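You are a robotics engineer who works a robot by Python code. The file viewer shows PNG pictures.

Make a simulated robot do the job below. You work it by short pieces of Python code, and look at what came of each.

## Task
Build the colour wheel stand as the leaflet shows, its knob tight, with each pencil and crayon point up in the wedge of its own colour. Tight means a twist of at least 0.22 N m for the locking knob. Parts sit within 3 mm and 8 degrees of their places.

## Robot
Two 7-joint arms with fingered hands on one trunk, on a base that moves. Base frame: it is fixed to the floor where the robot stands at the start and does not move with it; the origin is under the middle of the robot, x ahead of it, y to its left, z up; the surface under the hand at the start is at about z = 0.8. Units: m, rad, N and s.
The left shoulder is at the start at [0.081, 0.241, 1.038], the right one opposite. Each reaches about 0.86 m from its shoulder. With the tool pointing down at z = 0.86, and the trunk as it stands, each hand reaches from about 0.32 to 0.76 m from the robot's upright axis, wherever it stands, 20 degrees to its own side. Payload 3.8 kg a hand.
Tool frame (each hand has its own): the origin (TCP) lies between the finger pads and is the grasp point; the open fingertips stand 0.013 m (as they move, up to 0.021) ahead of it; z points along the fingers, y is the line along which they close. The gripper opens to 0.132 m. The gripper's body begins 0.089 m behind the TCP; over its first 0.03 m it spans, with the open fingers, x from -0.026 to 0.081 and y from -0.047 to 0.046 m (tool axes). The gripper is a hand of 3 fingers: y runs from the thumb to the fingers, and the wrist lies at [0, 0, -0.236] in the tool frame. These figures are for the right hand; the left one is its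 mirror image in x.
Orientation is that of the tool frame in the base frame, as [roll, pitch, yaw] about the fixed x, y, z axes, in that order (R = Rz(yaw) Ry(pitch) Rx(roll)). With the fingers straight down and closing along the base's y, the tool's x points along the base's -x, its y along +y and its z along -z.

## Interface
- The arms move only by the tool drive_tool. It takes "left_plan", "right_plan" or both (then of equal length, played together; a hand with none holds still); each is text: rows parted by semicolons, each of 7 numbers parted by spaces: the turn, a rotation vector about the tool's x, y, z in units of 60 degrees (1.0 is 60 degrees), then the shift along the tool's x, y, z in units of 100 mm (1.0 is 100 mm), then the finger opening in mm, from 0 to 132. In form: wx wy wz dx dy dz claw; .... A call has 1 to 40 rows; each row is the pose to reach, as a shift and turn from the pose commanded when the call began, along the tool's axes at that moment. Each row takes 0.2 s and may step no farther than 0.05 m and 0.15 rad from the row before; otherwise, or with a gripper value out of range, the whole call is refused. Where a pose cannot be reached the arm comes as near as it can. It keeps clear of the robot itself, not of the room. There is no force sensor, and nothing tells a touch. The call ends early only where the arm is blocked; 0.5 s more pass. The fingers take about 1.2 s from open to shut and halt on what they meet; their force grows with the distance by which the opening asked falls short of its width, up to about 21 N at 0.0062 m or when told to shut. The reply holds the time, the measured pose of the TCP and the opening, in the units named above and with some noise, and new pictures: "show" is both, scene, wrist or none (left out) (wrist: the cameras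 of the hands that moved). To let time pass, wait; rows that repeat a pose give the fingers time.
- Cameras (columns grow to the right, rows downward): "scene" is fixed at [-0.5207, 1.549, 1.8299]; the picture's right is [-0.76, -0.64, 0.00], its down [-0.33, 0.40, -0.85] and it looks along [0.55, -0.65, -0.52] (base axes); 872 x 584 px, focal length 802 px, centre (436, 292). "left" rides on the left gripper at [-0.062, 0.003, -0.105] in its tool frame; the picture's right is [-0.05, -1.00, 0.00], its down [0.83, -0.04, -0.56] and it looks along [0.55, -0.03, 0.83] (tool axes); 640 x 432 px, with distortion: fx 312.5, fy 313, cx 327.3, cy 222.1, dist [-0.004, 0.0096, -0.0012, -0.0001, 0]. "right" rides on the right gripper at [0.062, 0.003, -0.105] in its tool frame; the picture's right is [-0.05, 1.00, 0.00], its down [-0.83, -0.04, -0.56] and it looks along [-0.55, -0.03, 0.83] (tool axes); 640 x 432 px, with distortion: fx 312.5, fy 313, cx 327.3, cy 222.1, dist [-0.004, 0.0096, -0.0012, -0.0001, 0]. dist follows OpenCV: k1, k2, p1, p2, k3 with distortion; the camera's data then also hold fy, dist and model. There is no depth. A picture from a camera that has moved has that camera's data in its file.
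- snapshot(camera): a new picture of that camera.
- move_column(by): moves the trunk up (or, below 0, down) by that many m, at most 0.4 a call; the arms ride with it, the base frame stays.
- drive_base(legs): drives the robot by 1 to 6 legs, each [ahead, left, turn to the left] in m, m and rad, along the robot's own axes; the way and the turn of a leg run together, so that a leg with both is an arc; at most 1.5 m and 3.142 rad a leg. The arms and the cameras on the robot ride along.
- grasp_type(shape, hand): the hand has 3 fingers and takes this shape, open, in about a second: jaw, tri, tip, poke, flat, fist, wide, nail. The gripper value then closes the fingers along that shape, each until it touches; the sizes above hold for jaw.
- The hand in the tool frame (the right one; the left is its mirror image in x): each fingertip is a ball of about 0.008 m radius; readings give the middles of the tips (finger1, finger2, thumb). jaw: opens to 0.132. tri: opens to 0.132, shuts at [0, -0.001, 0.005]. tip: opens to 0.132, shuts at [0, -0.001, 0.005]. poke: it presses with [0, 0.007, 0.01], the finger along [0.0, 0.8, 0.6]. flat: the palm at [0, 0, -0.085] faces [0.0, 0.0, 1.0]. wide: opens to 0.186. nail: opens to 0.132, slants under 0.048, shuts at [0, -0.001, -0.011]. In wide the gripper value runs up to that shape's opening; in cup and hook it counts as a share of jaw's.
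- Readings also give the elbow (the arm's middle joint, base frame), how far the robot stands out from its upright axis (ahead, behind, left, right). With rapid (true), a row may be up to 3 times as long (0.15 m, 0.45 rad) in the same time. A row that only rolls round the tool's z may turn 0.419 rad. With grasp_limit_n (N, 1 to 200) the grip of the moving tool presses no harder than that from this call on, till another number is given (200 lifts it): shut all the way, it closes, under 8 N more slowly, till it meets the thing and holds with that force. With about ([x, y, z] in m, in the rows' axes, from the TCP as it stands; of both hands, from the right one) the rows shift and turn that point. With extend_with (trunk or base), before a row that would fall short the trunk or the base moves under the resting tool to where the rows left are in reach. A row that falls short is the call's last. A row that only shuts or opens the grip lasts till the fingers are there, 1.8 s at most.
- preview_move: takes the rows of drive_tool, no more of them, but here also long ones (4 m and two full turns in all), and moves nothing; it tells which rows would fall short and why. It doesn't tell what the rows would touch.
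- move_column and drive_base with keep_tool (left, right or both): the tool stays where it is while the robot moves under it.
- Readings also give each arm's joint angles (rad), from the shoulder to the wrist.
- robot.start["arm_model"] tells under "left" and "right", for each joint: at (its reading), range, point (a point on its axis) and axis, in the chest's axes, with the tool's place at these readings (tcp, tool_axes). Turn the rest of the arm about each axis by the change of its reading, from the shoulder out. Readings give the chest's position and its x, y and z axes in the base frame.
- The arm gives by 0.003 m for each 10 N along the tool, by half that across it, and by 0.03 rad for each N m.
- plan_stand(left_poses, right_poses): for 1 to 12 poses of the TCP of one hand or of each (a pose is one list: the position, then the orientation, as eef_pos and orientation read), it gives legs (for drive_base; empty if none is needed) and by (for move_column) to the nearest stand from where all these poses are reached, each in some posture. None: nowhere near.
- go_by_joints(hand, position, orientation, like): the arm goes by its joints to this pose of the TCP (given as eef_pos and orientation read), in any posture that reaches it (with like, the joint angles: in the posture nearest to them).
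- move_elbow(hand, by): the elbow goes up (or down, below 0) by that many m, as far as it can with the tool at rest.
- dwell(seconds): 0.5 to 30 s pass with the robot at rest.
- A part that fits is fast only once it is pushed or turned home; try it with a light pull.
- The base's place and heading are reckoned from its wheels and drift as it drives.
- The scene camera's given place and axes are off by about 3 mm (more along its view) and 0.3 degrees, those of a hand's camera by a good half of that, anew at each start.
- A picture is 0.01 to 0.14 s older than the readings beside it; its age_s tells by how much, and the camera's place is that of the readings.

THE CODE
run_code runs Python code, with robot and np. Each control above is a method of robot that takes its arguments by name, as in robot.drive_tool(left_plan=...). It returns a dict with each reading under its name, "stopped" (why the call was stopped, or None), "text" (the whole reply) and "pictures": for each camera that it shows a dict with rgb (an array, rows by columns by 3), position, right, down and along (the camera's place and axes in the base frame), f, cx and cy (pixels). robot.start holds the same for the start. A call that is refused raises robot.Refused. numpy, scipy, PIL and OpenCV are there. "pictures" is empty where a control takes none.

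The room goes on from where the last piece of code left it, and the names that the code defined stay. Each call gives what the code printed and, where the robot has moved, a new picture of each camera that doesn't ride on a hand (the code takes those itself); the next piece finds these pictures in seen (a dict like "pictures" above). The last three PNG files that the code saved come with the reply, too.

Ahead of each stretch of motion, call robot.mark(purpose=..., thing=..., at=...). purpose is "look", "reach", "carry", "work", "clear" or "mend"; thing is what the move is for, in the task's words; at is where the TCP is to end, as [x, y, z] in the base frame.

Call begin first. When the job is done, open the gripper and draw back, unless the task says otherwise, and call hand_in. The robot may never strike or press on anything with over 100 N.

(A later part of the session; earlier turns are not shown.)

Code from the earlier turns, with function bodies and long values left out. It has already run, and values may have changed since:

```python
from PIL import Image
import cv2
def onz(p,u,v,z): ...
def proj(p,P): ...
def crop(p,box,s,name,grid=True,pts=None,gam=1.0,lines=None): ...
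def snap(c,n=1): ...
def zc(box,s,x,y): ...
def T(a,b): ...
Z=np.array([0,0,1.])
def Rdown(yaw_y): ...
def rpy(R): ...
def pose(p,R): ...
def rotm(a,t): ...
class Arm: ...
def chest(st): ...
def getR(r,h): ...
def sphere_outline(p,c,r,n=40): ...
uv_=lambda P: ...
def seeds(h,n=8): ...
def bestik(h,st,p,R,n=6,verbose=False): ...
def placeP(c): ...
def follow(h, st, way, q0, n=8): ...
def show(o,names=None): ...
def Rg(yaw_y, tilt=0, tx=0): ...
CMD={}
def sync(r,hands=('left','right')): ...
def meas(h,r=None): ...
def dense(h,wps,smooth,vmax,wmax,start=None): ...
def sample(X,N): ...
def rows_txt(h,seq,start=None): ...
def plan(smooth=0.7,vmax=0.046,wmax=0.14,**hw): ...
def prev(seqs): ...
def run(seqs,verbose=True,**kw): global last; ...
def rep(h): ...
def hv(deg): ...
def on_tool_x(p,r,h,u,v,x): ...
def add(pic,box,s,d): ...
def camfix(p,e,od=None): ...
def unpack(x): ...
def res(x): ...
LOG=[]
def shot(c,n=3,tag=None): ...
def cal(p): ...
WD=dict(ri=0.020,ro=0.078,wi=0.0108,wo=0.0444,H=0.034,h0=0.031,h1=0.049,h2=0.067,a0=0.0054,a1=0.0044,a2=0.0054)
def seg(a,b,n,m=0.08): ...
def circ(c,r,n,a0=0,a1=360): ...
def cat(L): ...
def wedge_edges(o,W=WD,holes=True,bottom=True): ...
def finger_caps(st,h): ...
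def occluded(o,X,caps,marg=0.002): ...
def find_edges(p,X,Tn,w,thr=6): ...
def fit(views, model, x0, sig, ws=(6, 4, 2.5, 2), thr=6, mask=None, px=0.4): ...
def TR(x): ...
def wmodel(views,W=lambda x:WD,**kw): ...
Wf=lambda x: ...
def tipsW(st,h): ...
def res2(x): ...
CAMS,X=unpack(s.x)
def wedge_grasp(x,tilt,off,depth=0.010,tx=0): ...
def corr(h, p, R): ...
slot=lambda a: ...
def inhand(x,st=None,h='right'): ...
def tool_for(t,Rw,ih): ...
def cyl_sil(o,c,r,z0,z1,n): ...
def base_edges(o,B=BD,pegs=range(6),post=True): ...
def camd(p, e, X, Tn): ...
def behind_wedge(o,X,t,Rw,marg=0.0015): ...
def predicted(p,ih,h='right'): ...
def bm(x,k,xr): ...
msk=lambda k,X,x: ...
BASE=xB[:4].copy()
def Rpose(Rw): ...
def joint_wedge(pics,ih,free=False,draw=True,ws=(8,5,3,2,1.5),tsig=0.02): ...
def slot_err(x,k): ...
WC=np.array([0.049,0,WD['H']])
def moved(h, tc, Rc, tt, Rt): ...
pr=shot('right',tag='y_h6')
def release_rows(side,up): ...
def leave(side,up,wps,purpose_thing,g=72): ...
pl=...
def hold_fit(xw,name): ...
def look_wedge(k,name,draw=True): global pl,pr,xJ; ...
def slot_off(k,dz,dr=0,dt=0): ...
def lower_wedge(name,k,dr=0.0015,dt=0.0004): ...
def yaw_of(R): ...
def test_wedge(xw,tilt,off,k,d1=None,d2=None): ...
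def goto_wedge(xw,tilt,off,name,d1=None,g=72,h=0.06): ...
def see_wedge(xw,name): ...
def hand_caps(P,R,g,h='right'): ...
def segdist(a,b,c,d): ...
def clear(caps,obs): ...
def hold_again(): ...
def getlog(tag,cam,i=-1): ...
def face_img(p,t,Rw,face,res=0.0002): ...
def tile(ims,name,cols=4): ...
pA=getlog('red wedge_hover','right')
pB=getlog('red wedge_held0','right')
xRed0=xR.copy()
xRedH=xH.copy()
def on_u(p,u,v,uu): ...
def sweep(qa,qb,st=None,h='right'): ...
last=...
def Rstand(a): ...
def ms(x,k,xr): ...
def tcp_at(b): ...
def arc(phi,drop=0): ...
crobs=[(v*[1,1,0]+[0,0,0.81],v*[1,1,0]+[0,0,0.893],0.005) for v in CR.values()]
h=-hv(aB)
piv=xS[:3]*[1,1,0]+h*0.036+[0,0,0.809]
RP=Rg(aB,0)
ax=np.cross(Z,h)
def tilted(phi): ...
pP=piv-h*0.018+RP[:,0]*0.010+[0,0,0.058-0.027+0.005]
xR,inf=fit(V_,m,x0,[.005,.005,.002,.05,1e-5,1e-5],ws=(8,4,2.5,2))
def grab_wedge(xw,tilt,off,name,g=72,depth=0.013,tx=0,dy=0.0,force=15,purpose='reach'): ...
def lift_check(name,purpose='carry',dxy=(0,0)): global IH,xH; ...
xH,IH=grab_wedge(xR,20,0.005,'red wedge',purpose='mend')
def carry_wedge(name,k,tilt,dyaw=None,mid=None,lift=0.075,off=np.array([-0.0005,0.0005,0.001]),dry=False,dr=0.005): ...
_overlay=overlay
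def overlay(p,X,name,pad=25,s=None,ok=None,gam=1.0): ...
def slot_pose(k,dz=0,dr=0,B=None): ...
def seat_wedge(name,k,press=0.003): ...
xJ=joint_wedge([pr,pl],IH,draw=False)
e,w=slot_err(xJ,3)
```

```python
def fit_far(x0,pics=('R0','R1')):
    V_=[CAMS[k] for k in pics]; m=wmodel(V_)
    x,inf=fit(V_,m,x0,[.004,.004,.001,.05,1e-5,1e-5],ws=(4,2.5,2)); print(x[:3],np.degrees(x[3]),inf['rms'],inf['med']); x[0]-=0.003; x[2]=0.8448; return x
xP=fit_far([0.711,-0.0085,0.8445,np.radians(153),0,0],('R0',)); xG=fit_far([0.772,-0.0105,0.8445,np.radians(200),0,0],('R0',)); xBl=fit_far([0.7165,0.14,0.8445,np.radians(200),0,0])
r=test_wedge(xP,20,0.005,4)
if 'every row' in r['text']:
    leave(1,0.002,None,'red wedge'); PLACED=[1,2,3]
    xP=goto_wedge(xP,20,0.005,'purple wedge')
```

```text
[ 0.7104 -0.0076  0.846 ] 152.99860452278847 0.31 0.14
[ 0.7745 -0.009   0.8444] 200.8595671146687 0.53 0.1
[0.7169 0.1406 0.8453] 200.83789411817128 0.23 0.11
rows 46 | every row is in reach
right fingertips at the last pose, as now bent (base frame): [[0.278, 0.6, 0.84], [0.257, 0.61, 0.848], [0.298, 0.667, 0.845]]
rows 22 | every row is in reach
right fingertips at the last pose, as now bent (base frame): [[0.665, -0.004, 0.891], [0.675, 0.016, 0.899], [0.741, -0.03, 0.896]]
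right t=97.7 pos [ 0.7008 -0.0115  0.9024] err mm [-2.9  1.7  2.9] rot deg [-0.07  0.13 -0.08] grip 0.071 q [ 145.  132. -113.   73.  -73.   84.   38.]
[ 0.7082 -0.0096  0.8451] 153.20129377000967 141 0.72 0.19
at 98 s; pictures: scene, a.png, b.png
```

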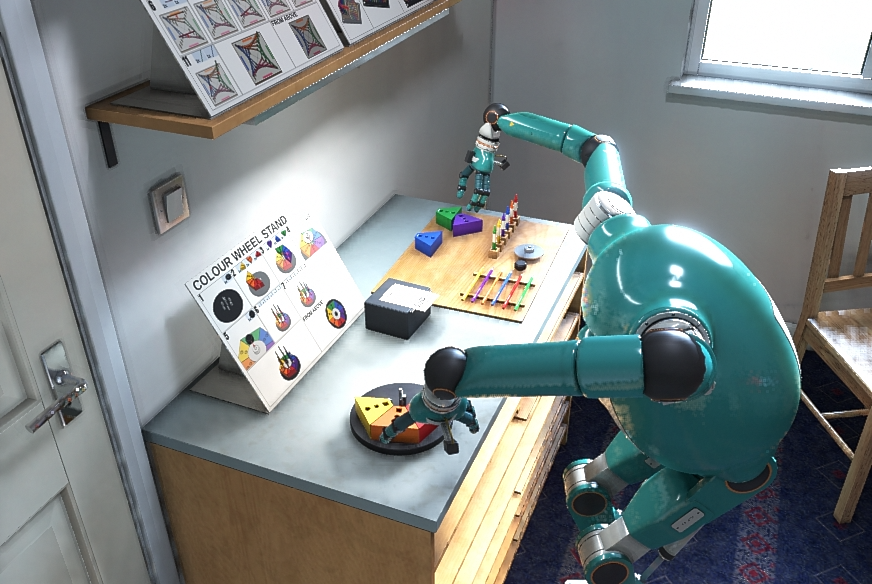

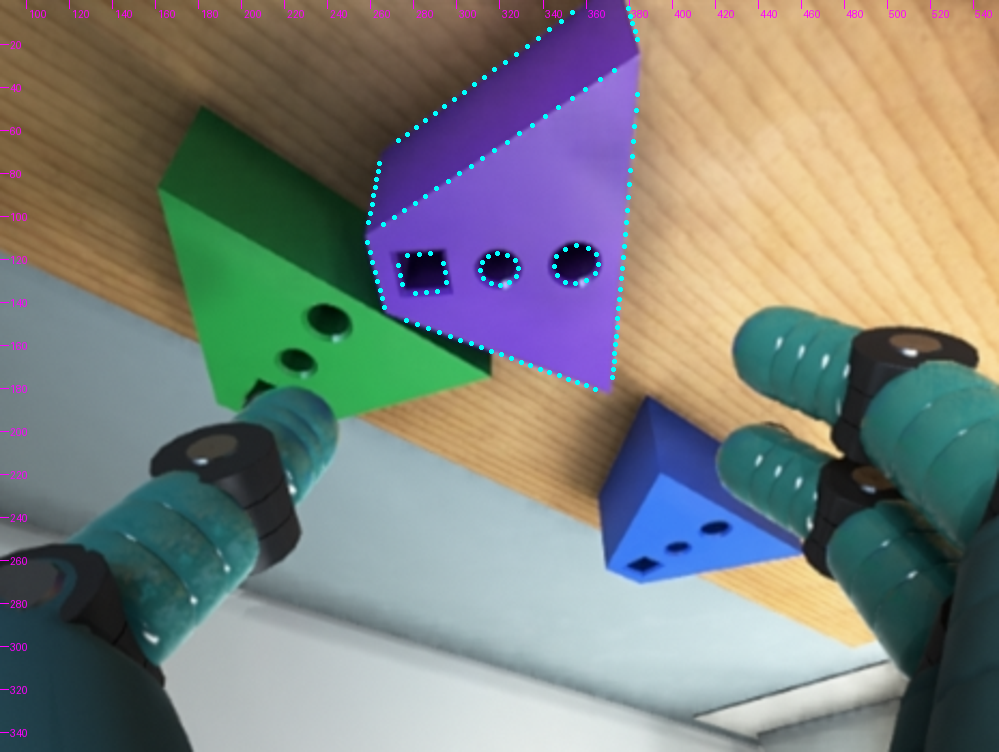

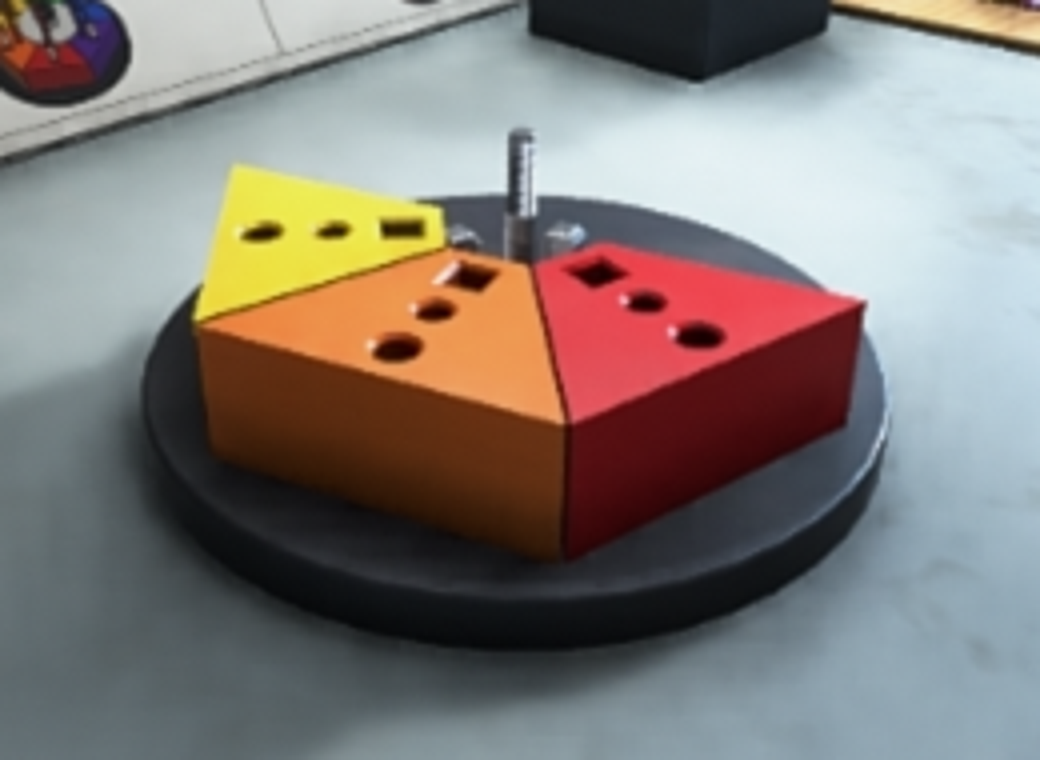

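```python
p=getlog('purple wedge_hover','right'); V_=[cal(p)]; m=wmodel(V_)
xG,inf=fit(V_,m,xG,[.004,.004,.001,.05,1e-5,1e-5],ws=(8,4,2.5,2),mask=lambda k,X,x:~behind_wedge(V_[0]['position'],X,*TR(xP))); print(xG[:3],np.degrees(xG[3]),inf['rms'],inf['med'])
xBl,inf=fit(V_,m,xBl,[.004,.004,.001,.05,1e-5,1e-5],ws=(6,4,2.5,2)); print(xBl[:3],np.degrees(xBl[3]),inf['rms'],inf['med'])
g=67; pA_,RG=wedge_grasp(xP,20,0.021,0.013); pB_,_=wedge_grasp(xP,20,0.005,0.013); pA_+=RG[:,1]*0.0015; pB_+=RG[:,1]*0.0015
for q in (pA_,pB_):
    tb=q+RG@[0,-(g/2000+0.009),0.005]; print('thumb in purple',(tb-xP[:3])@TR(xP)[1]+WC,'in green',(tb-xG[:3])@TR(xG)[1]+WC)
print(clear(hand_caps(pA_,RG,g),crobs))
a_,R_=corr('right',pA_,RG); b_,_=corr('right',pB_,RG)
s=plan(right=[(a_+[0,0,0.04],R_,g,0.02),(a_,R_,g,0.015)],smooth=0.3)['right']+[(a_+(b_-a_)*f,R_,g) for f in (0.25,0.55,0.82,1)]+[(b_,R_,0)]
robot.mark(purpose='reach',thing='purple wedge',at=list(pB_)); run({'right':s},grasp_limit_n=15)
xH,IH=hold_fit(xP,'purple wedge')
```

```text
[ 0.771  -0.0113  0.8443] 200.60226752590967 0.53 0.13
[0.7152 0.1394 0.8437] 200.3002158932177 0.36 0.12
thumb in purple [0.0088 0.021  0.023 ] in green [0.0954 0.0201 0.0239]
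thumb in purple [0.0088 0.005  0.023 ] in green [0.0836 0.0093 0.0239]
(np.float64(0.014257463312637716), 13, 5)
right t=101.2 pos [ 0.7059 -0.0158  0.8337] err mm [-0.1  0.4 -0.2] rot deg [0.28 0.05 0.21] grip 0.0529 q [ 147.  132. -127.   71.  -69.   73.   33.]
[ 0.7062 -0.0096  0.846 ] [153.1584   0.0089   0.1303] 131 0.85 0.18
tips in wedge frame [[ 0.0819  0.0149  0.0152]
 [ 0.0813 -0.0076  0.0232]
 [ 0.0117  0.0038  0.02  ]]
at 101 s; pictures: scene, a.png
```

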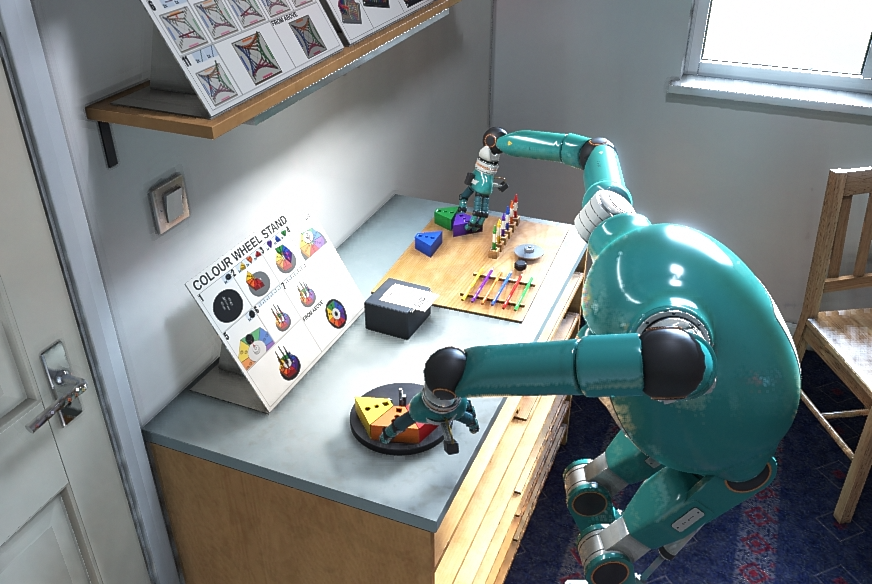

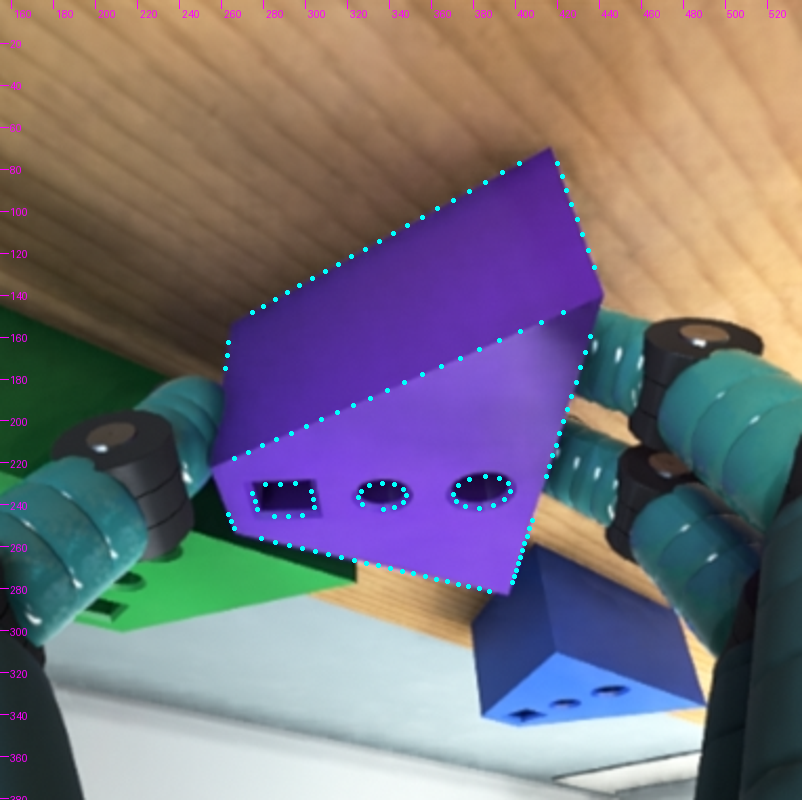

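```python
def place_pre(name,k,tilt,**kw):
    if not lift_check(name): print('hold lost'); return
    o=carry_wedge(name,k,tilt,**kw)
    if o is None: return
    e,w=o
    if np.abs(e[:2]).max()<0.011 and np.abs(w).max()<0.04: return lower_wedge(name,k)
place_pre('purple wedge',4,20,mid=[0.52,0.34,0.975])
```

```text
right t=102.7 pos [ 0.7066 -0.0157  0.8731] err mm [ 0.6  0.5 -0.8] rot deg [0.28 0.05 0.21] grip 0.0527 q [ 144.  132. -118.   71.  -69.   79.   35.]
shift in hand mm [0.2 0.7 1.5] deg [0.1 0.1 0. ] 0.87 0.2 [[0.0115, 0.0354, 0.0049], [-0.0124, 0.0347, 0.0053], [-0.0003, -0.0348, 0.0039]]
rows 25 | every row is in reach
right fingertips at the last pose, as now bent (base frame): [[0.277, 0.598, 0.88], [0.256, 0.608, 0.888], [0.297, 0.666, 0.885]]
right t=108.0 pos [0.2835 0.6336 0.8869] err mm [ 0.2 -0.4 -1.6] rot deg [-0.04  0.05  0.12] grip 0.0 q [136.  45. -96.  92. -54.  62.  44.]
at 108 s; pictures: scene, b.png
```

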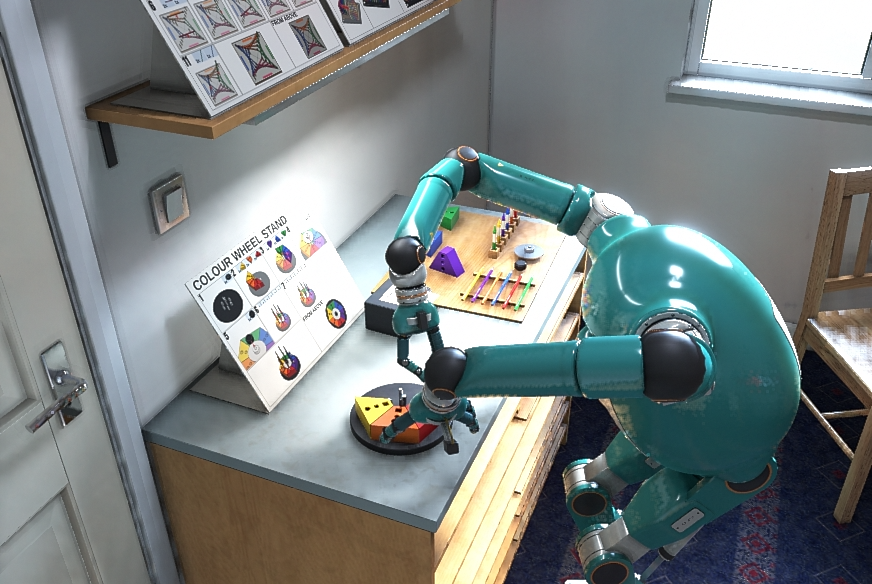

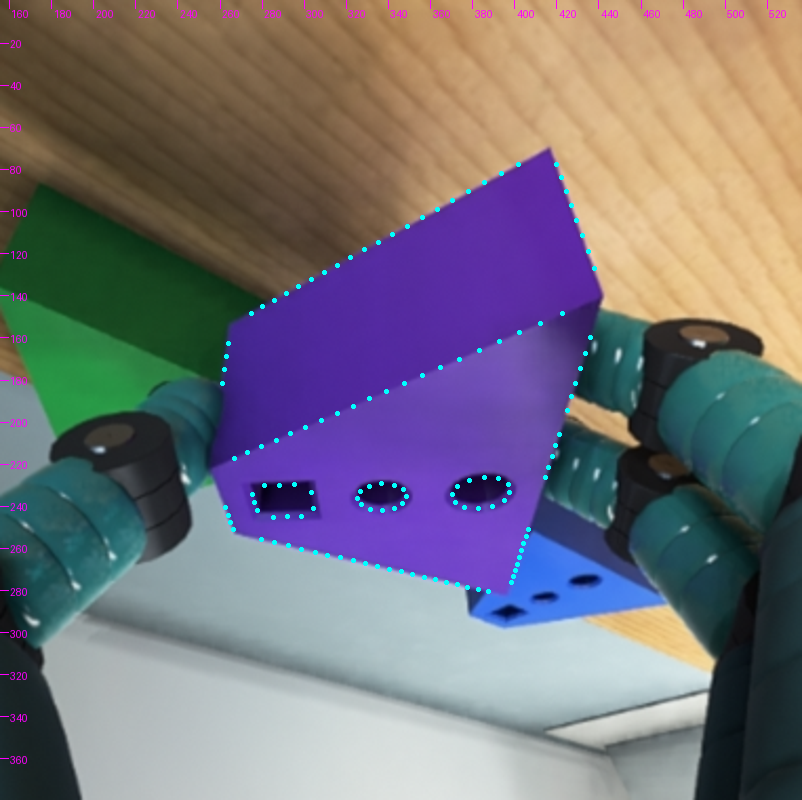

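```python
S=shot('scene',5,'purple dropped'); Ls=shot('left',4,'purple dropped'); crop(S,(380,180,570,330),6.5,'a.png')
a=Image.fromarray(Ls['rgb']).crop((130,250,340,350)).resize((1260,600),Image.BICUBIC).rotate(180)
b=Image.fromarray(getlog('before purple wedge','left')['rgb']).crop((130,250,340,350)).resize((1260,600),Image.BICUBIC).rotate(180)
I=Image.new('RGB',(1260,1200)); I.paste(b,(0,0)); I.paste(a,(0,600)); I.save('b.png')
print(last['text'])
```

```text
clock: 108.0
left_eef_pos: [0.1386, 0.7822, 0.9354]
left_orientation: [3.139, -0.522, -0.606]
left_grip_width: 0.1315
left_shape: jaw
left_fingertips: [[-0.012, 0.0738, 0.0052], [0.011, 0.074, 0.0047], [-0.0002, -0.0753, 0.0044]]
left_joint angles: [0.178, 2.279, 0.22, 1.871, -0.482, 0.948, 0.436]
left_elbow: [-0.2245, 0.7466, 1.2224]
right_eef_pos: [0.2835, 0.6336, 0.8869]
right_orientation: [3.135, 0.357, -0.443]
right_grip_width: 0.0
right_shape: jaw
right_fingertips: [[0.0121, 0.0027, 0.0041], [-0.0115, 0.0028, 0.0041], [0.0004, -0.002, 0.0026]]
right_joint angles: [2.368, 0.778, -1.682, 1.611, -0.949, 1.084, 0.771]
right_elbow: [0.4528, 0.3235, 1.1686]
right joints allow a turn about the tool's z of: [2.967, -3.84]
trunk travel left (down, up): [-0.35, 0.132]
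robot x, y, heading: [-0.0312, 0.2721, 0.738]
stands out: [0.564, 0.28, 0.561, 0.355]
chest position: [0.0032, 0.2998, 1.0478]
chest axes: [[0.6463, 0.5875, -0.487], [-0.6726, 0.74, 0.0], [0.3604, 0.3275, 0.8734]]
at 108 s; pictures: a.png, b.png
```

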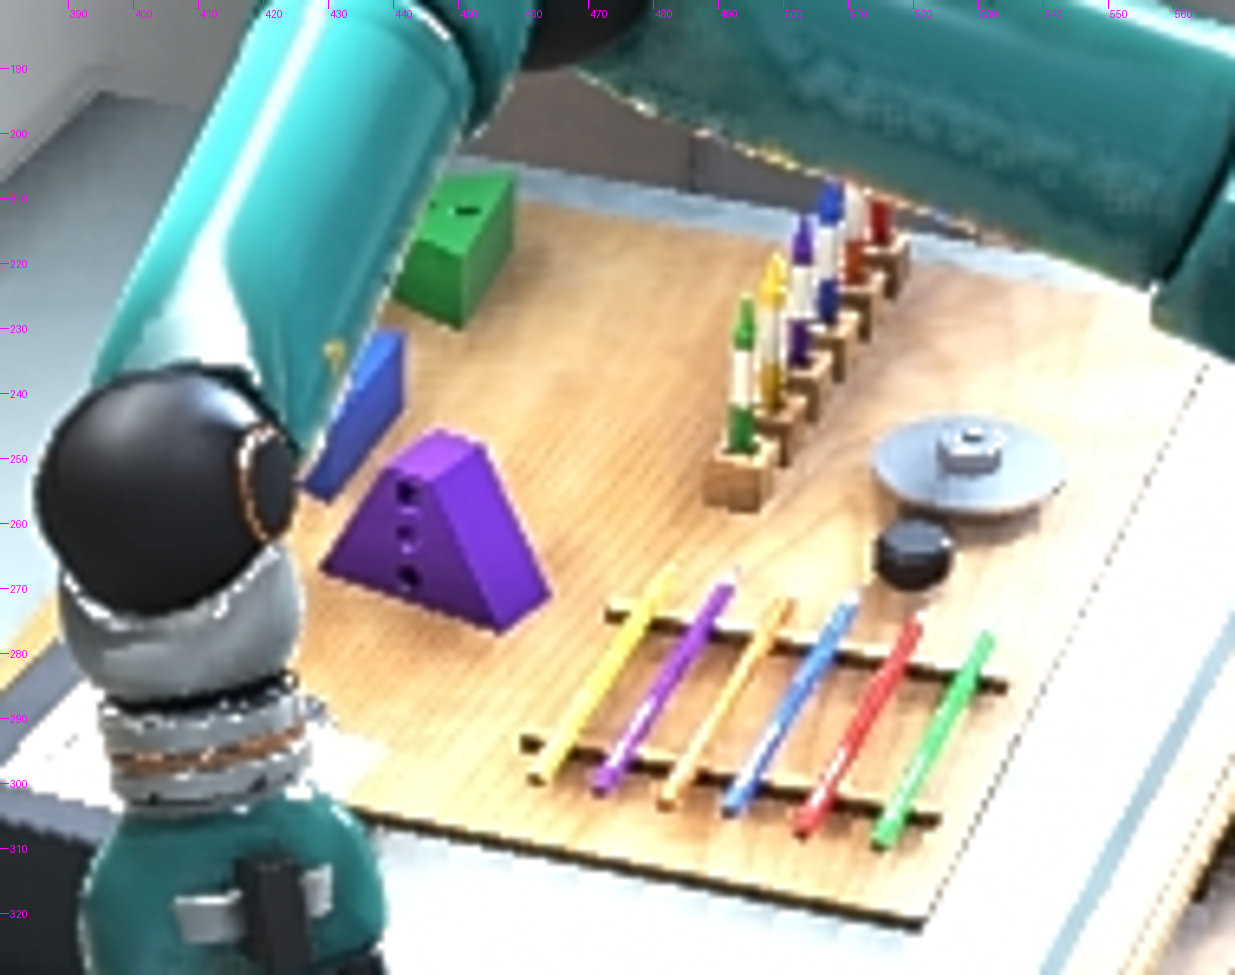

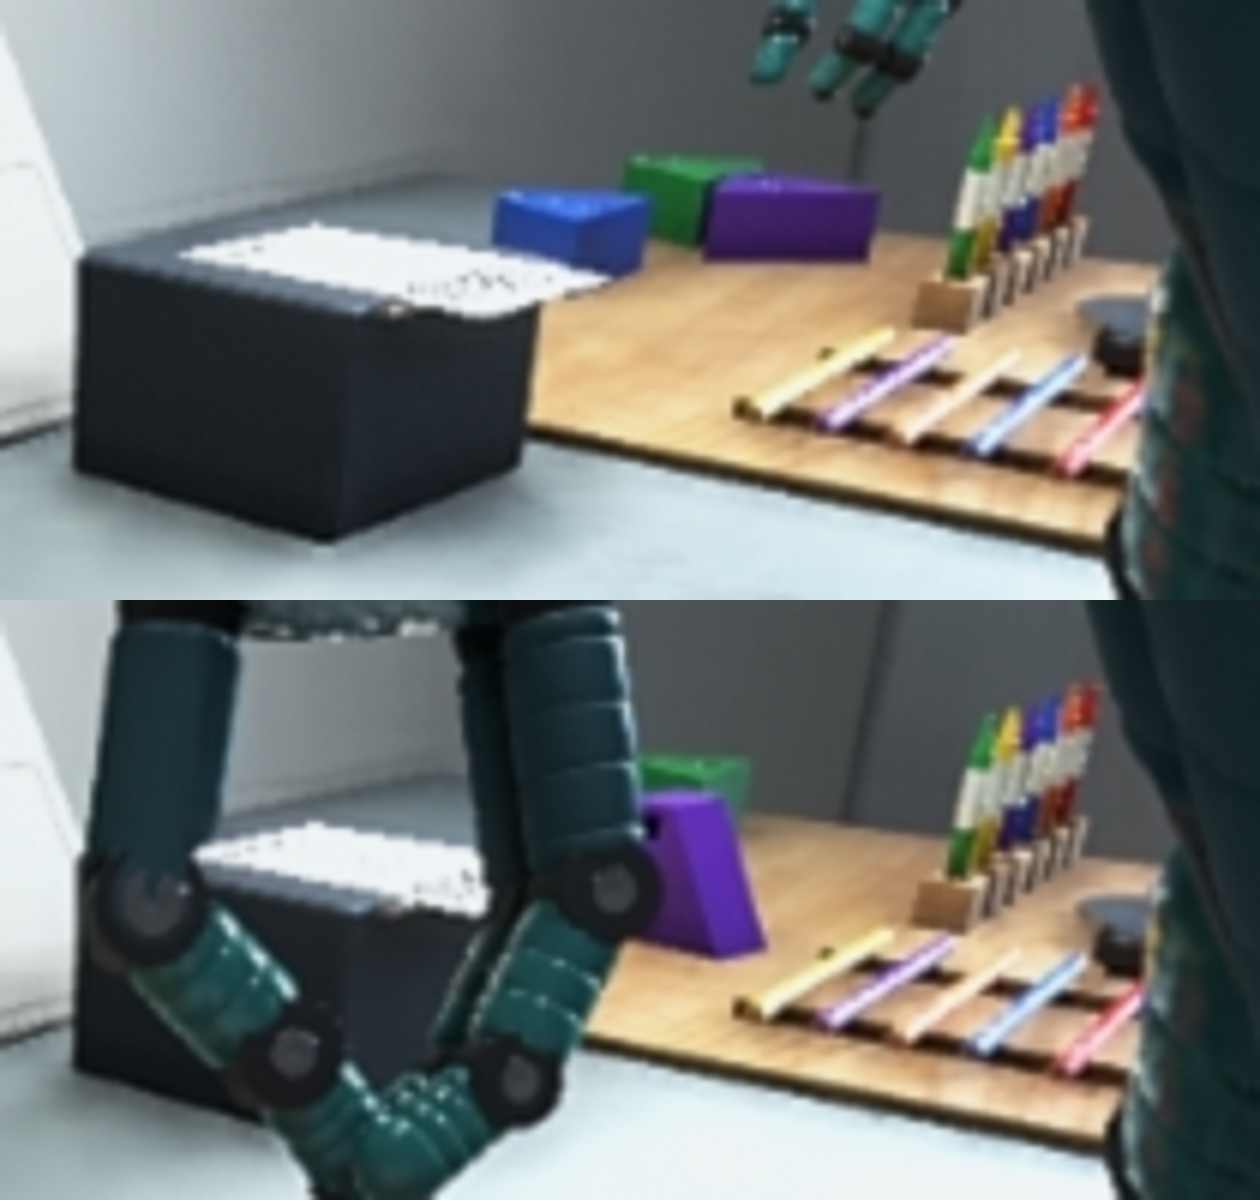

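```python
def fitpic(p,x0,ws=(8,4,2.5,2)):
    V_=[cal(p)]; m=wmodel(V_); x,inf=fit(V_,m,x0,[.004,.004,.004,.03,.02,.02],ws=ws); return x
def tex(p,x,face='top',s1=2.5,s2=10,res=0.0002):
    t,Rw=TR(x) if len(x)==6 else x; pc=cal(p)
    if face=='top':
        xs=np.arange(0.016,0.082,res); ys=np.linspace(0.047,-0.047,471); X,Y=np.meshgrid(xs,ys); Pw=np.stack([X,Y,np.full_like(X,WD['H'])],-1)
        msk=(X>0.023)&(X<0.075)&(np.abs(Y)<X*0.577-0.004)
        for h in (0.031,0.049,0.067): msk&=np.maximum(np.abs(X-h),np.abs(Y))>0.0095
    else:
        sg=1 if face=='ccw' else -1; a=np.array([WD['ri'],sg*WD['wi'],0]); b=np.array([WD['ro'],sg*WD['wo'],0]); L=np.linalg.norm(b-a)
        S_,Zs=np.meshgrid(np.arange(-0.003,L+0.003,res),np.linspace(0.039,-0.003,211)); Pw=a+S_[...,None]*(b-a)/L+Zs[...,None]*Z
        msk=(S_>0.008)&(S_<L-0.004)&(Zs>0.004)&(Zs<0.032)
    uv=proj(pc,(Pw.reshape(-1,3)-WC)@Rw.T+t).reshape(*Pw.shape[:2],2).astype(np.float32)
    msk&=(uv[...,1]>2)&(uv[...,1]<429)&(uv[...,0]>2)&(uv[...,0]<637)
    im=cv2.remap(p['rgb'].astype(np.float32),uv[...,0],uv[...,1],cv2.INTER_CUBIC); g=np.log(np.clip(im.sum(-1),1,None)+10); mf=msk.astype(np.float32)
    A=np.stack([f.ravel() for f in [np.ones_like(g)]+[Pw[...,0]**i*(Pw[...,1] if face=='top' else Pw[...,2])**j*30**(i+j) for i in range(4) for j in range(4-i) if i+j]],1)
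    co=np.linalg.lstsq(A[msk.ravel()],g[msk],rcond=None)[0]; g=(g-(A@co).reshape(g.shape)).astype(np.float32)
    sm=lambda s:cv2.GaussianBlur(g*mf,(0,0),s)/(cv2.GaussianBlur(mf,(0,0),s)+1e-6)
    return (sm(s1)-sm(s2))*mf
def ncc(a,b):
    m=(a!=0)&(b!=0); a,b=np.clip(a[m],-2.5*a[m].std(),2.5*a[m].std()),np.clip(b[m],-2.5*b[m].std(),2.5*b[m].std()); return np.corrcoef(a,b)[0,1]
print([(i,q['tag'],q['cam']) for i,q in enumerate(LOG) if q['cam']=='right'])
def xin(p,ih): t,R=predicted(p,ih); return np.r_[t,Rpose(R)]
IHp=IH
sets={'r0 hover':(pA,xRed0),'r0 held':(pB,xRedH)}
p=getlog('red laid','right'); sets['r1 hover']=(p,fitpic(p,xR))
for nm,p in [('r1 held',getlog('red wedge_held0','right')),('r1 lift',getlog('red wedge_lift','right')),('r1 slot',getlog('red wedge','right',-3)),('r1 seat',getlog('red wedge','right',-1))]: sets[nm]=(p,fitpic(p,xin(p,IHp)))
for nm,p in [('p held',getlog('purple wedge_held0','right')),('p lift',getlog('purple wedge_lift','right'))]: sets[nm]=(p,fitpic(p,xin(p,IHp)))
p=getlog('purple wedge_hover','right'); sets['p hover']=(p,xP)
TX={k:tex(*v) for k,v in sets.items()}; ks_=list(TX)
print(ks_); print(np.array([[ncc(TX[a],TX[b]) for b in ks_] for a in ks_]).round(2)); print(np.array([[ncc(TX[a],TX[b][::-1]) for b in ks_] for a in ks_]).round(2))
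tile(list(TX.values()),'a.png',5)
```

```text
[(0, 'y_pre', 'right'), (1, 'y_held0', 'right'), (2, 'y_h1', 'right'), (4, 'y_h2', 'right'), (6, 'y_h3', 'right'), (8, 'y_h4', 'right'), (10, 'y_h5', 'right'), (12, 'y_h6', 'right'), (14, 'o_hover', 'right'), (16, 'orange wedge_held0', 'right'), (17, 'orange wedge', 'right'), (19, 'orange wedge', 'right'), (21, 'orange wedge', 'right'), (23, 'red wedge_hover', 'right'), (25, 'red wedge_held0', 'right'), (26, 'red wedge', 'right'), (29, 'red standing', 'right'), (32, 'red toppled', 'right'), (34, 'red tilted', 'right'), (35, 'red laid', 'right'), (36, 'red wedge_held0', 'right'), (37, 'red wedge_lift', 'right'), (38, 'red wedge', 'right'), (40, 'red wedge', 'right'), (42, 'red wedge', 'right'), (44, 'purple wedge_hover', 'right'), (46, 'purple wedge_held0', 'right'), (47, 'purple wedge_lift', 'right')]
['r0 hover', 'r0 held', 'r1 hover', 'r1 held', 'r1 lift', 'r1 slot', 'r1 seat', 'p held', 'p lift', 'p hover']
[[ 1.    0.34  0.38  0.32  0.29  0.25  0.31  0.01 -0.04  0.05]
 [ 0.34  1.    0.31  0.51  0.53  0.03  0.08 -0.05 -0.09  0.26]
 [ 0.38  0.31  1.    0.39  0.36  0.27  0.28  0.15  0.12  0.03]
 [ 0.32  0.51  0.39  1.    0.76  0.16  0.18  0.18  0.13  0.29]
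 [ 0.29  0.53  0.36  0.76  1.    0.1   0.14  0.13  0.11  0.33]
 [ 0.25  0.03  0.27  0.16  0.1   1.    0.49  0.2   0.21 -0.12]
 [ 0.31  0.08  0.28  0.18  0.14  0.49  1.    0.26  0.26 -0.12]
 [ 0.01 -0.05  0.15  0.18  0.13  0.2   0.26  1.    0.88  0.02]
 [-0.04 -0.09  0.12  0.13  0.11  0.21  0.26  0.88  1.   -0.03]
 [ 0.05  0.26  0.03  0.29  0.33 -0.12 -0.12  0.02 -0.03  1.  ]]
[[-0.07 -0.01  0.01 -0.01 -0.06 -0.06 -0.07  0.1   0.12 -0.02]
 [-0.01  0.02 -0.02  0.04  0.05  0.08  0.04  0.02  0.02 -0.03]
 [ 0.01 -0.02  0.13  0.03  0.    0.1   0.06  0.08  0.08  0.09]
 [-0.01  0.04  0.03  0.18  0.13  0.1   0.05  0.15  0.14  0.15]
 [-0.06  0.05  0.    0.13  0.11  0.08 -0.01  0.1   0.13  0.17]
 [-0.06  0.08  0.1   0.1   0.08 -0.12 -0.11  0.16  0.13  0.06]
 [-0.07  0.04  0.06  0.05 -0.01 -0.11 -0.12  0.05  0.05  0.03]
 [ 0.1   0.02  0.08  0.15  0.1   0.16  0.05  0.14  0.13  0.14]
 [ 0.12  0.02  0.08  0.14  0.13  0.13  0.05  0.13  0.11  0.13]
 [-0.02 -0.03  0.09  0.15  0.17  0.06  0.03  0.14  0.13  0.15]]
at 108 s; pictures: a.png
```

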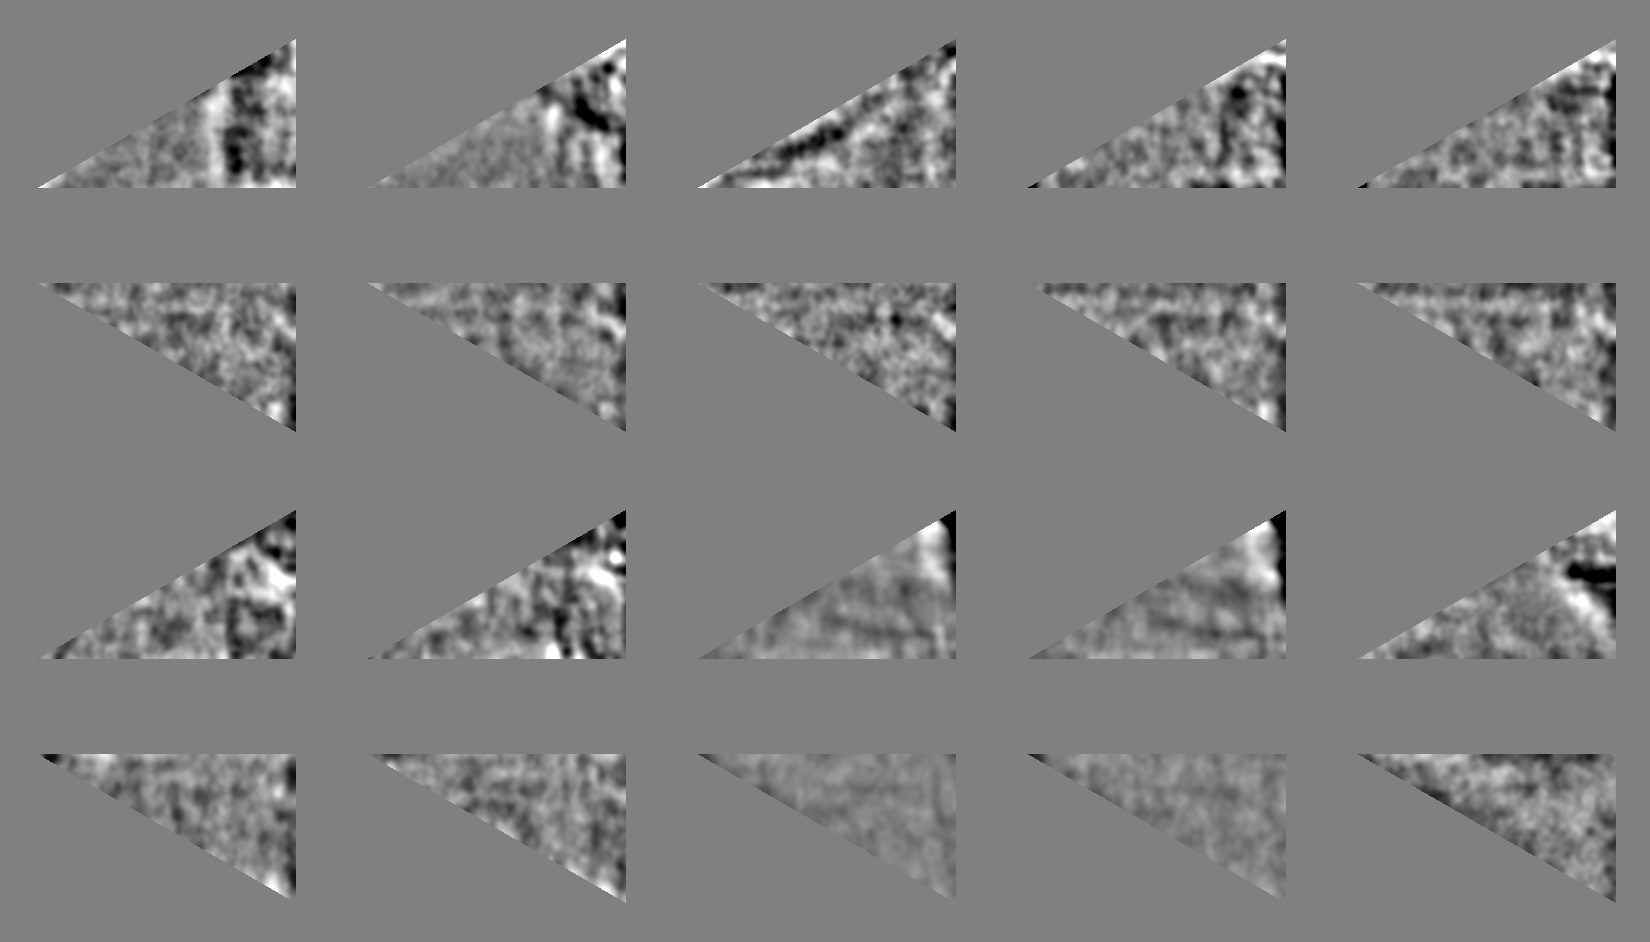

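```python
Sc=cal(S); bb=(380,180,570,330)
A1,A2=onz(Sc,*zc(bb,6.5,320,570),0.809),onz(Sc,*zc(bb,6.5,502,633),0.809); B2=onz(Sc,*zc(bb,6.5,552,594),0.809); print(A1,A2,B2,np.linalg.norm(A1-A2))
d=(A1-A2)/np.linalg.norm(A1-A2); aB=np.degrees(np.arctan2(d[1],d[0]))-90; ctr=(A1+A2)/2+hv(aB)*0.018; aB%=360; print(aB,ctr)
p0,R0_,_=CMD['right']; RH=Rg(aB,5); pH=ctr*[1,1,0]+[0,0,0.905]+RH[:,0]*0.005*[1,1,0]
sq=plan(right=[(p0+[0.005,-0.015,0.05],R0_,25),((p0+pH)/2*[1,1,0]+[0,0,0.985],Rg((244+aB)/2,10),56),(pH+[0,0.01,0.05],RH,56),(pH,RH,56)]); r=prev(sq)
if 'every row' in r['text']:
    robot.mark(purpose='mend',thing='purple wedge',at=list(pH)); run(sq)
    pRS=shot('right',10,tag='purple standing'); Image.fromarray(pRS['rgb']).resize((1280,864),Image.BICUBIC).save('a.png')
```

```text
[0.6405 0.2044 0.809 ] [0.5551 0.1966 0.809 ] [0.559  0.1607 0.809 ] 0.08575155293384128
275.2629788298897 [0.5994 0.1826 0.809 ]
rows 17 | every row is in reach
right fingertips at the last pose, as now bent (base frame): [[0.616, 0.181, 0.9], [0.592, 0.179, 0.902], [0.604, 0.185, 0.903]]
right t=111.9 pos [0.6053 0.1843 0.9034] err mm [ 0.9  1.3 -1.6] rot deg [0.02 0.1  0.12] grip 0.0551 q [127. 113. -96. 101. -72.  92. -40.]
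at 112 s; pictures: scene, a.png
```

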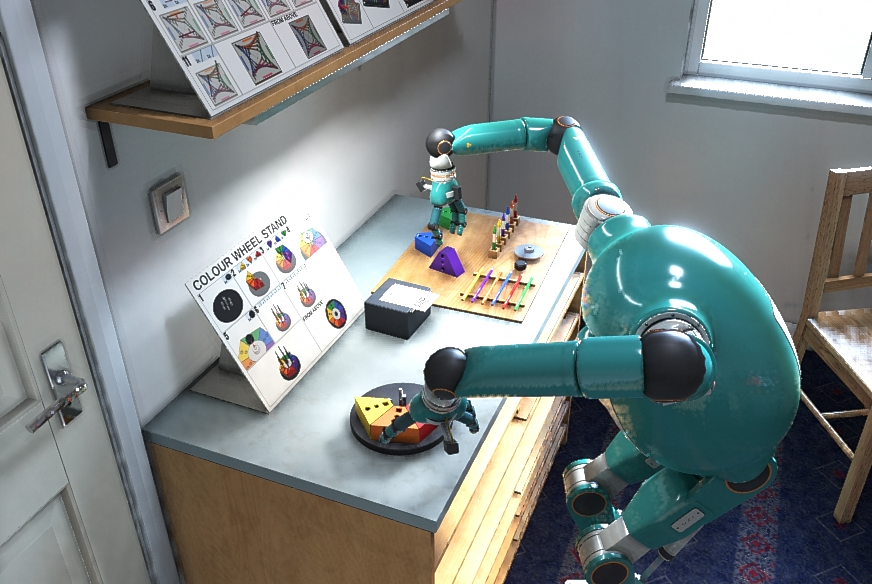

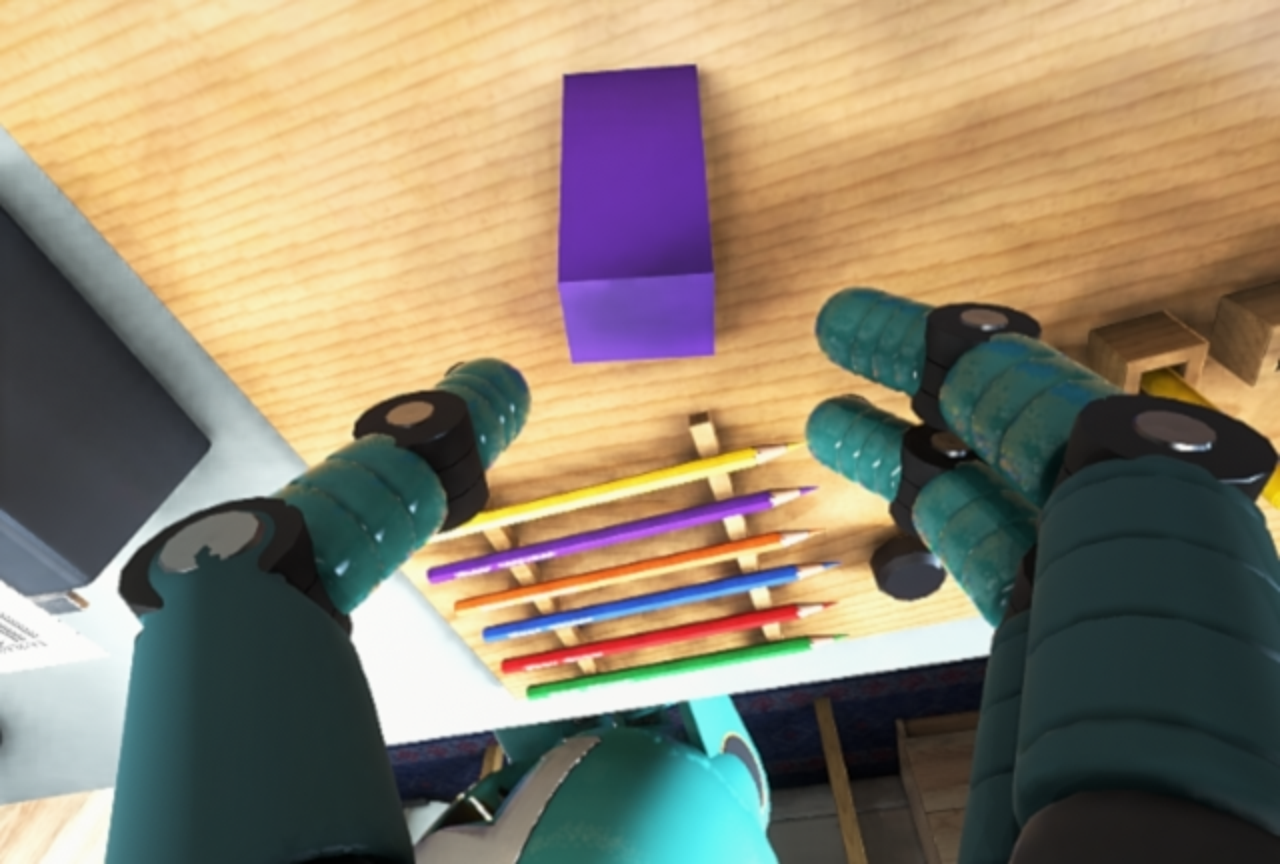

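```python
pc=cal(pRS); Ls=shot('left',4,'purple standing'); V_=[pc,cal(Ls)]
c=np.array([onz(pc,u/2,v/2,0.867) for u,v in [(714,272),(714,354),(571,362),(559,282)]])
a=np.arctan2(*((c[0]+c[1]-c[2]-c[3])[1::-1])); t0=(c[0]+c[1])/2-[0,0,0.029]
x,inf=fit(V_,ms,np.r_[t0,a,np.zeros(12)],np.r_[.004,.004,.001,.05,[1e-5]*6,[.002]*3,[.005]*3],ws=(6,4,2.5,2)); print(x[:3],np.degrees(x[3]),inf['rms'],inf['med']); xS=x[:4]
pRS=shot('right',30,tag='purple standing')
def lnorm(a,s=25):
    m=(a!=0).astype(np.float32); v=cv2.GaussianBlur(a*a,(0,0),s)/(cv2.GaussianBlur(m,(0,0),s)+1e-6); return a/np.sqrt(v+1e-12)*m
side={}
for k in ['p held','p lift','p hover','r0 held','r1 held','r1 lift','r1 slot']: side[k]=lnorm(tex(*sets[k],'ccw'))
side['p stand']=lnorm(tex(pRS,(xS[:3],Rstand(xS[3])),'ccw'))
pr_=getlog('red toppled','right'); side['r stand']=lnorm(tex(pr_,(np.array([0.6034,0.1284,0.8386]),Rstand(np.radians(-100.28))),'ccw'))
ks_=list(side); print(ks_); print(np.array([[ncc(side[a],side[b]) for b in ks_] for a in ks_]).round(2)); print(np.array([[ncc(side[a],side[b][::-1]) for b in ks_] for a in ks_]).round(2))
tile(list(side.values()),'a.png',3)
```

```text
[0.6044 0.1718 0.8382] -84.20782154755979 0.47 0.15
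['p held', 'p lift', 'p hover', 'r0 held', 'r1 held', 'r1 lift', 'r1 slot', 'p stand', 'r stand']
[[ 1.    0.38  0.09  0.03  0.02 -0.03  0.02  0.1   0.04]
 [ 0.38  1.    0.08  0.    0.03 -0.03 -0.04  0.24  0.01]
 [ 0.09  0.08  1.    0.1   0.13 -0.01  0.04  0.06  0.05]
 [ 0.03  0.    0.1   1.    0.14  0.14  0.03 -0.06 -0.01]
 [ 0.02  0.03  0.13  0.14  1.    0.14 -0.    0.06 -0.02]
 [-0.03 -0.03 -0.01  0.14  0.14  1.    0.12  0.14 -0.  ]
 [ 0.02 -0.04  0.04  0.03 -0.    0.12  1.   -0.03  0.02]
 [ 0.1   0.24  0.06 -0.06  0.06  0.14 -0.03  1.    0.04]
 [ 0.04  0.01  0.05 -0.01 -0.02 -0.    0.02  0.04  1.  ]]
[[ 0.2   0.19  0.06  0.1   0.   -0.03  0.    0.07  0.11]
 [ 0.19  0.27  0.04 -0.08 -0.13 -0.02 -0.    0.07  0.07]
 [ 0.06  0.04  0.03  0.03 -0.06 -0.07 -0.02 -0.06 -0.03]
 [ 0.1  -0.08  0.03  0.09  0.08  0.04  0.03 -0.05 -0.08]
 [ 0.   -0.13 -0.06  0.08  0.01 -0.03 -0.12 -0.06 -0.03]
 [-0.03 -0.02 -0.07  0.04 -0.03  0.05  0.02  0.06  0.  ]
 [ 0.   -0.   -0.02  0.03 -0.12  0.02  0.13  0.    0.02]
 [ 0.07  0.07 -0.06 -0.05 -0.06  0.06  0.    0.19  0.11]
 [ 0.11  0.07 -0.03 -0.08 -0.03  0.    0.02  0.11  0.07]]
at 112 s; pictures: a.png
```

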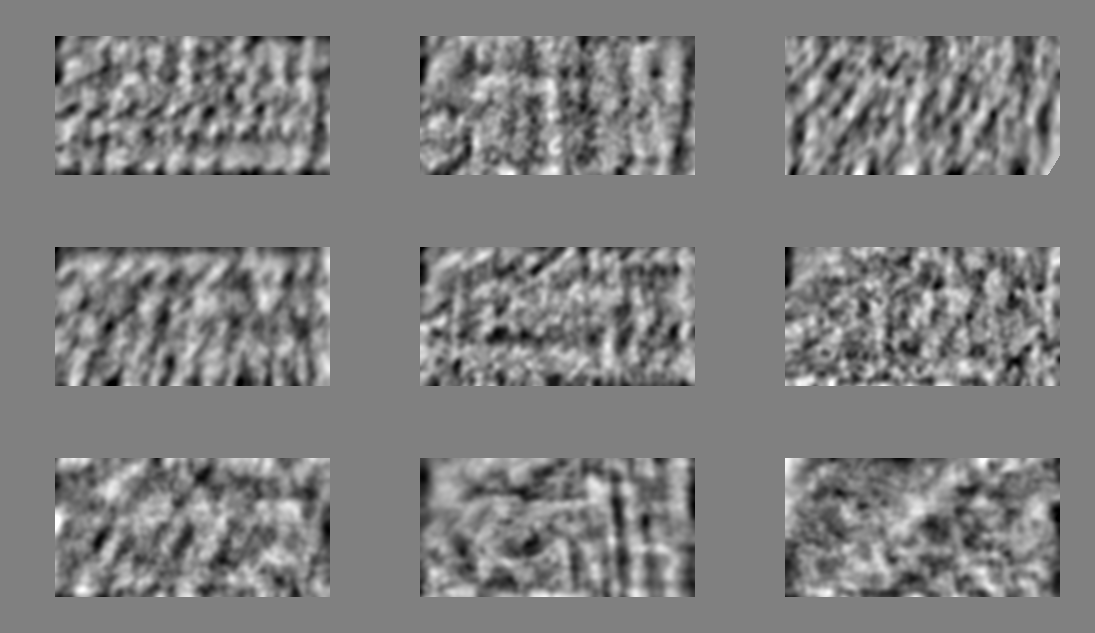

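```python
def lay_down(xS,name):
    global piv,h,aB,RP,pP,ax
    aB=np.degrees(xS[3])%360; h=-hv(aB); piv=xS[:3]*[1,1,0]+h*0.036+[0,0,0.809]; RP=Rg(aB,0); ax=np.cross(Z,h)
    pP=piv-h*0.018+RP[:,0]*0.010+[0,0,0.058-0.027+0.005]
    s1=plan(right=[(*corr('right',pP+[0,0,0.04],RP),54,0.02),(*corr('right',pP,RP),52,0.014)],smooth=0.3)['right']; s1+=[(s1[-1][0],s1[-1][1],0)]
    s2=[(*corr('right',*tilted(f)),0) for f in (3,8,14,20,26,32,38,44,48)]
    pe,Re,_=s2[-1]
    s3=[(pe,Re,36),(pe+Re[:,1]*0.002,Re,42)]+[(pe-Re[:,2]*d+Re[:,1]*y,Re,44) for d,y in ((0.006,0.003),(0.014,0.001),(0.022,-0.002),(0.029,-0.005),(0.035,-0.007),(0.042,-0.007),(0.05,-0.005))]
    xw=np.r_[(piv+h*0.023)[:2],0.8448,np.radians(aB),0,0]; pG,RG=wedge_grasp(xw,20,0.005,0.013); keep=CMD['right']; CMD['right']=list(s3[-1])
    s4=plan(right=[(s3[-1][0]+[0,-0.005,0.03],Rg(aB,5,-35),56),(pG+[0,0,0.065],RG,72)],smooth=0.5)['right']; CMD['right']=keep
    r=prev({'right':s1+s2+s3+s4})
    if 'every row' not in r['text']: return
    robot.mark(purpose='mend',thing=name,at=list(s2[-1][0])); run({'right':s1},grasp_limit_n=9)
    if not 0.029<last['right_grip_width']<0.038: return
    run({'right':s2+s3+s4})
    p=shot('right',8,tag=name+' laid'); Image.fromarray(p['rgb']).resize((1280,864),Image.BICUBIC).save('a.png'); return xw
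xP2=lay_down(xS,'purple wedge')
```

```text
rows 33 | every row is in reach
right fingertips at the last pose, as now bent (base frame): [[0.618, 0.197, 0.893], [0.596, 0.194, 0.901], [0.6, 0.267, 0.898]]
right t=114.5 pos [0.6133 0.189  0.8467] err mm [ 1.6 -0.4  0.1] rot deg [-0.1  -0.14 -0.17] grip 0.0311 q [121. 114. -99. 107. -78.  79. -37.]
right t=120.5 pos [0.6045 0.2308 0.9007] err mm [-0.7  0.5 -0.8] rot deg [ 0.09 -0.05  0.25] grip 0.0712 q [ 131.   99. -107.   84.  -59.   98.  -45.]
at 121 s; pictures: scene, a.png
```

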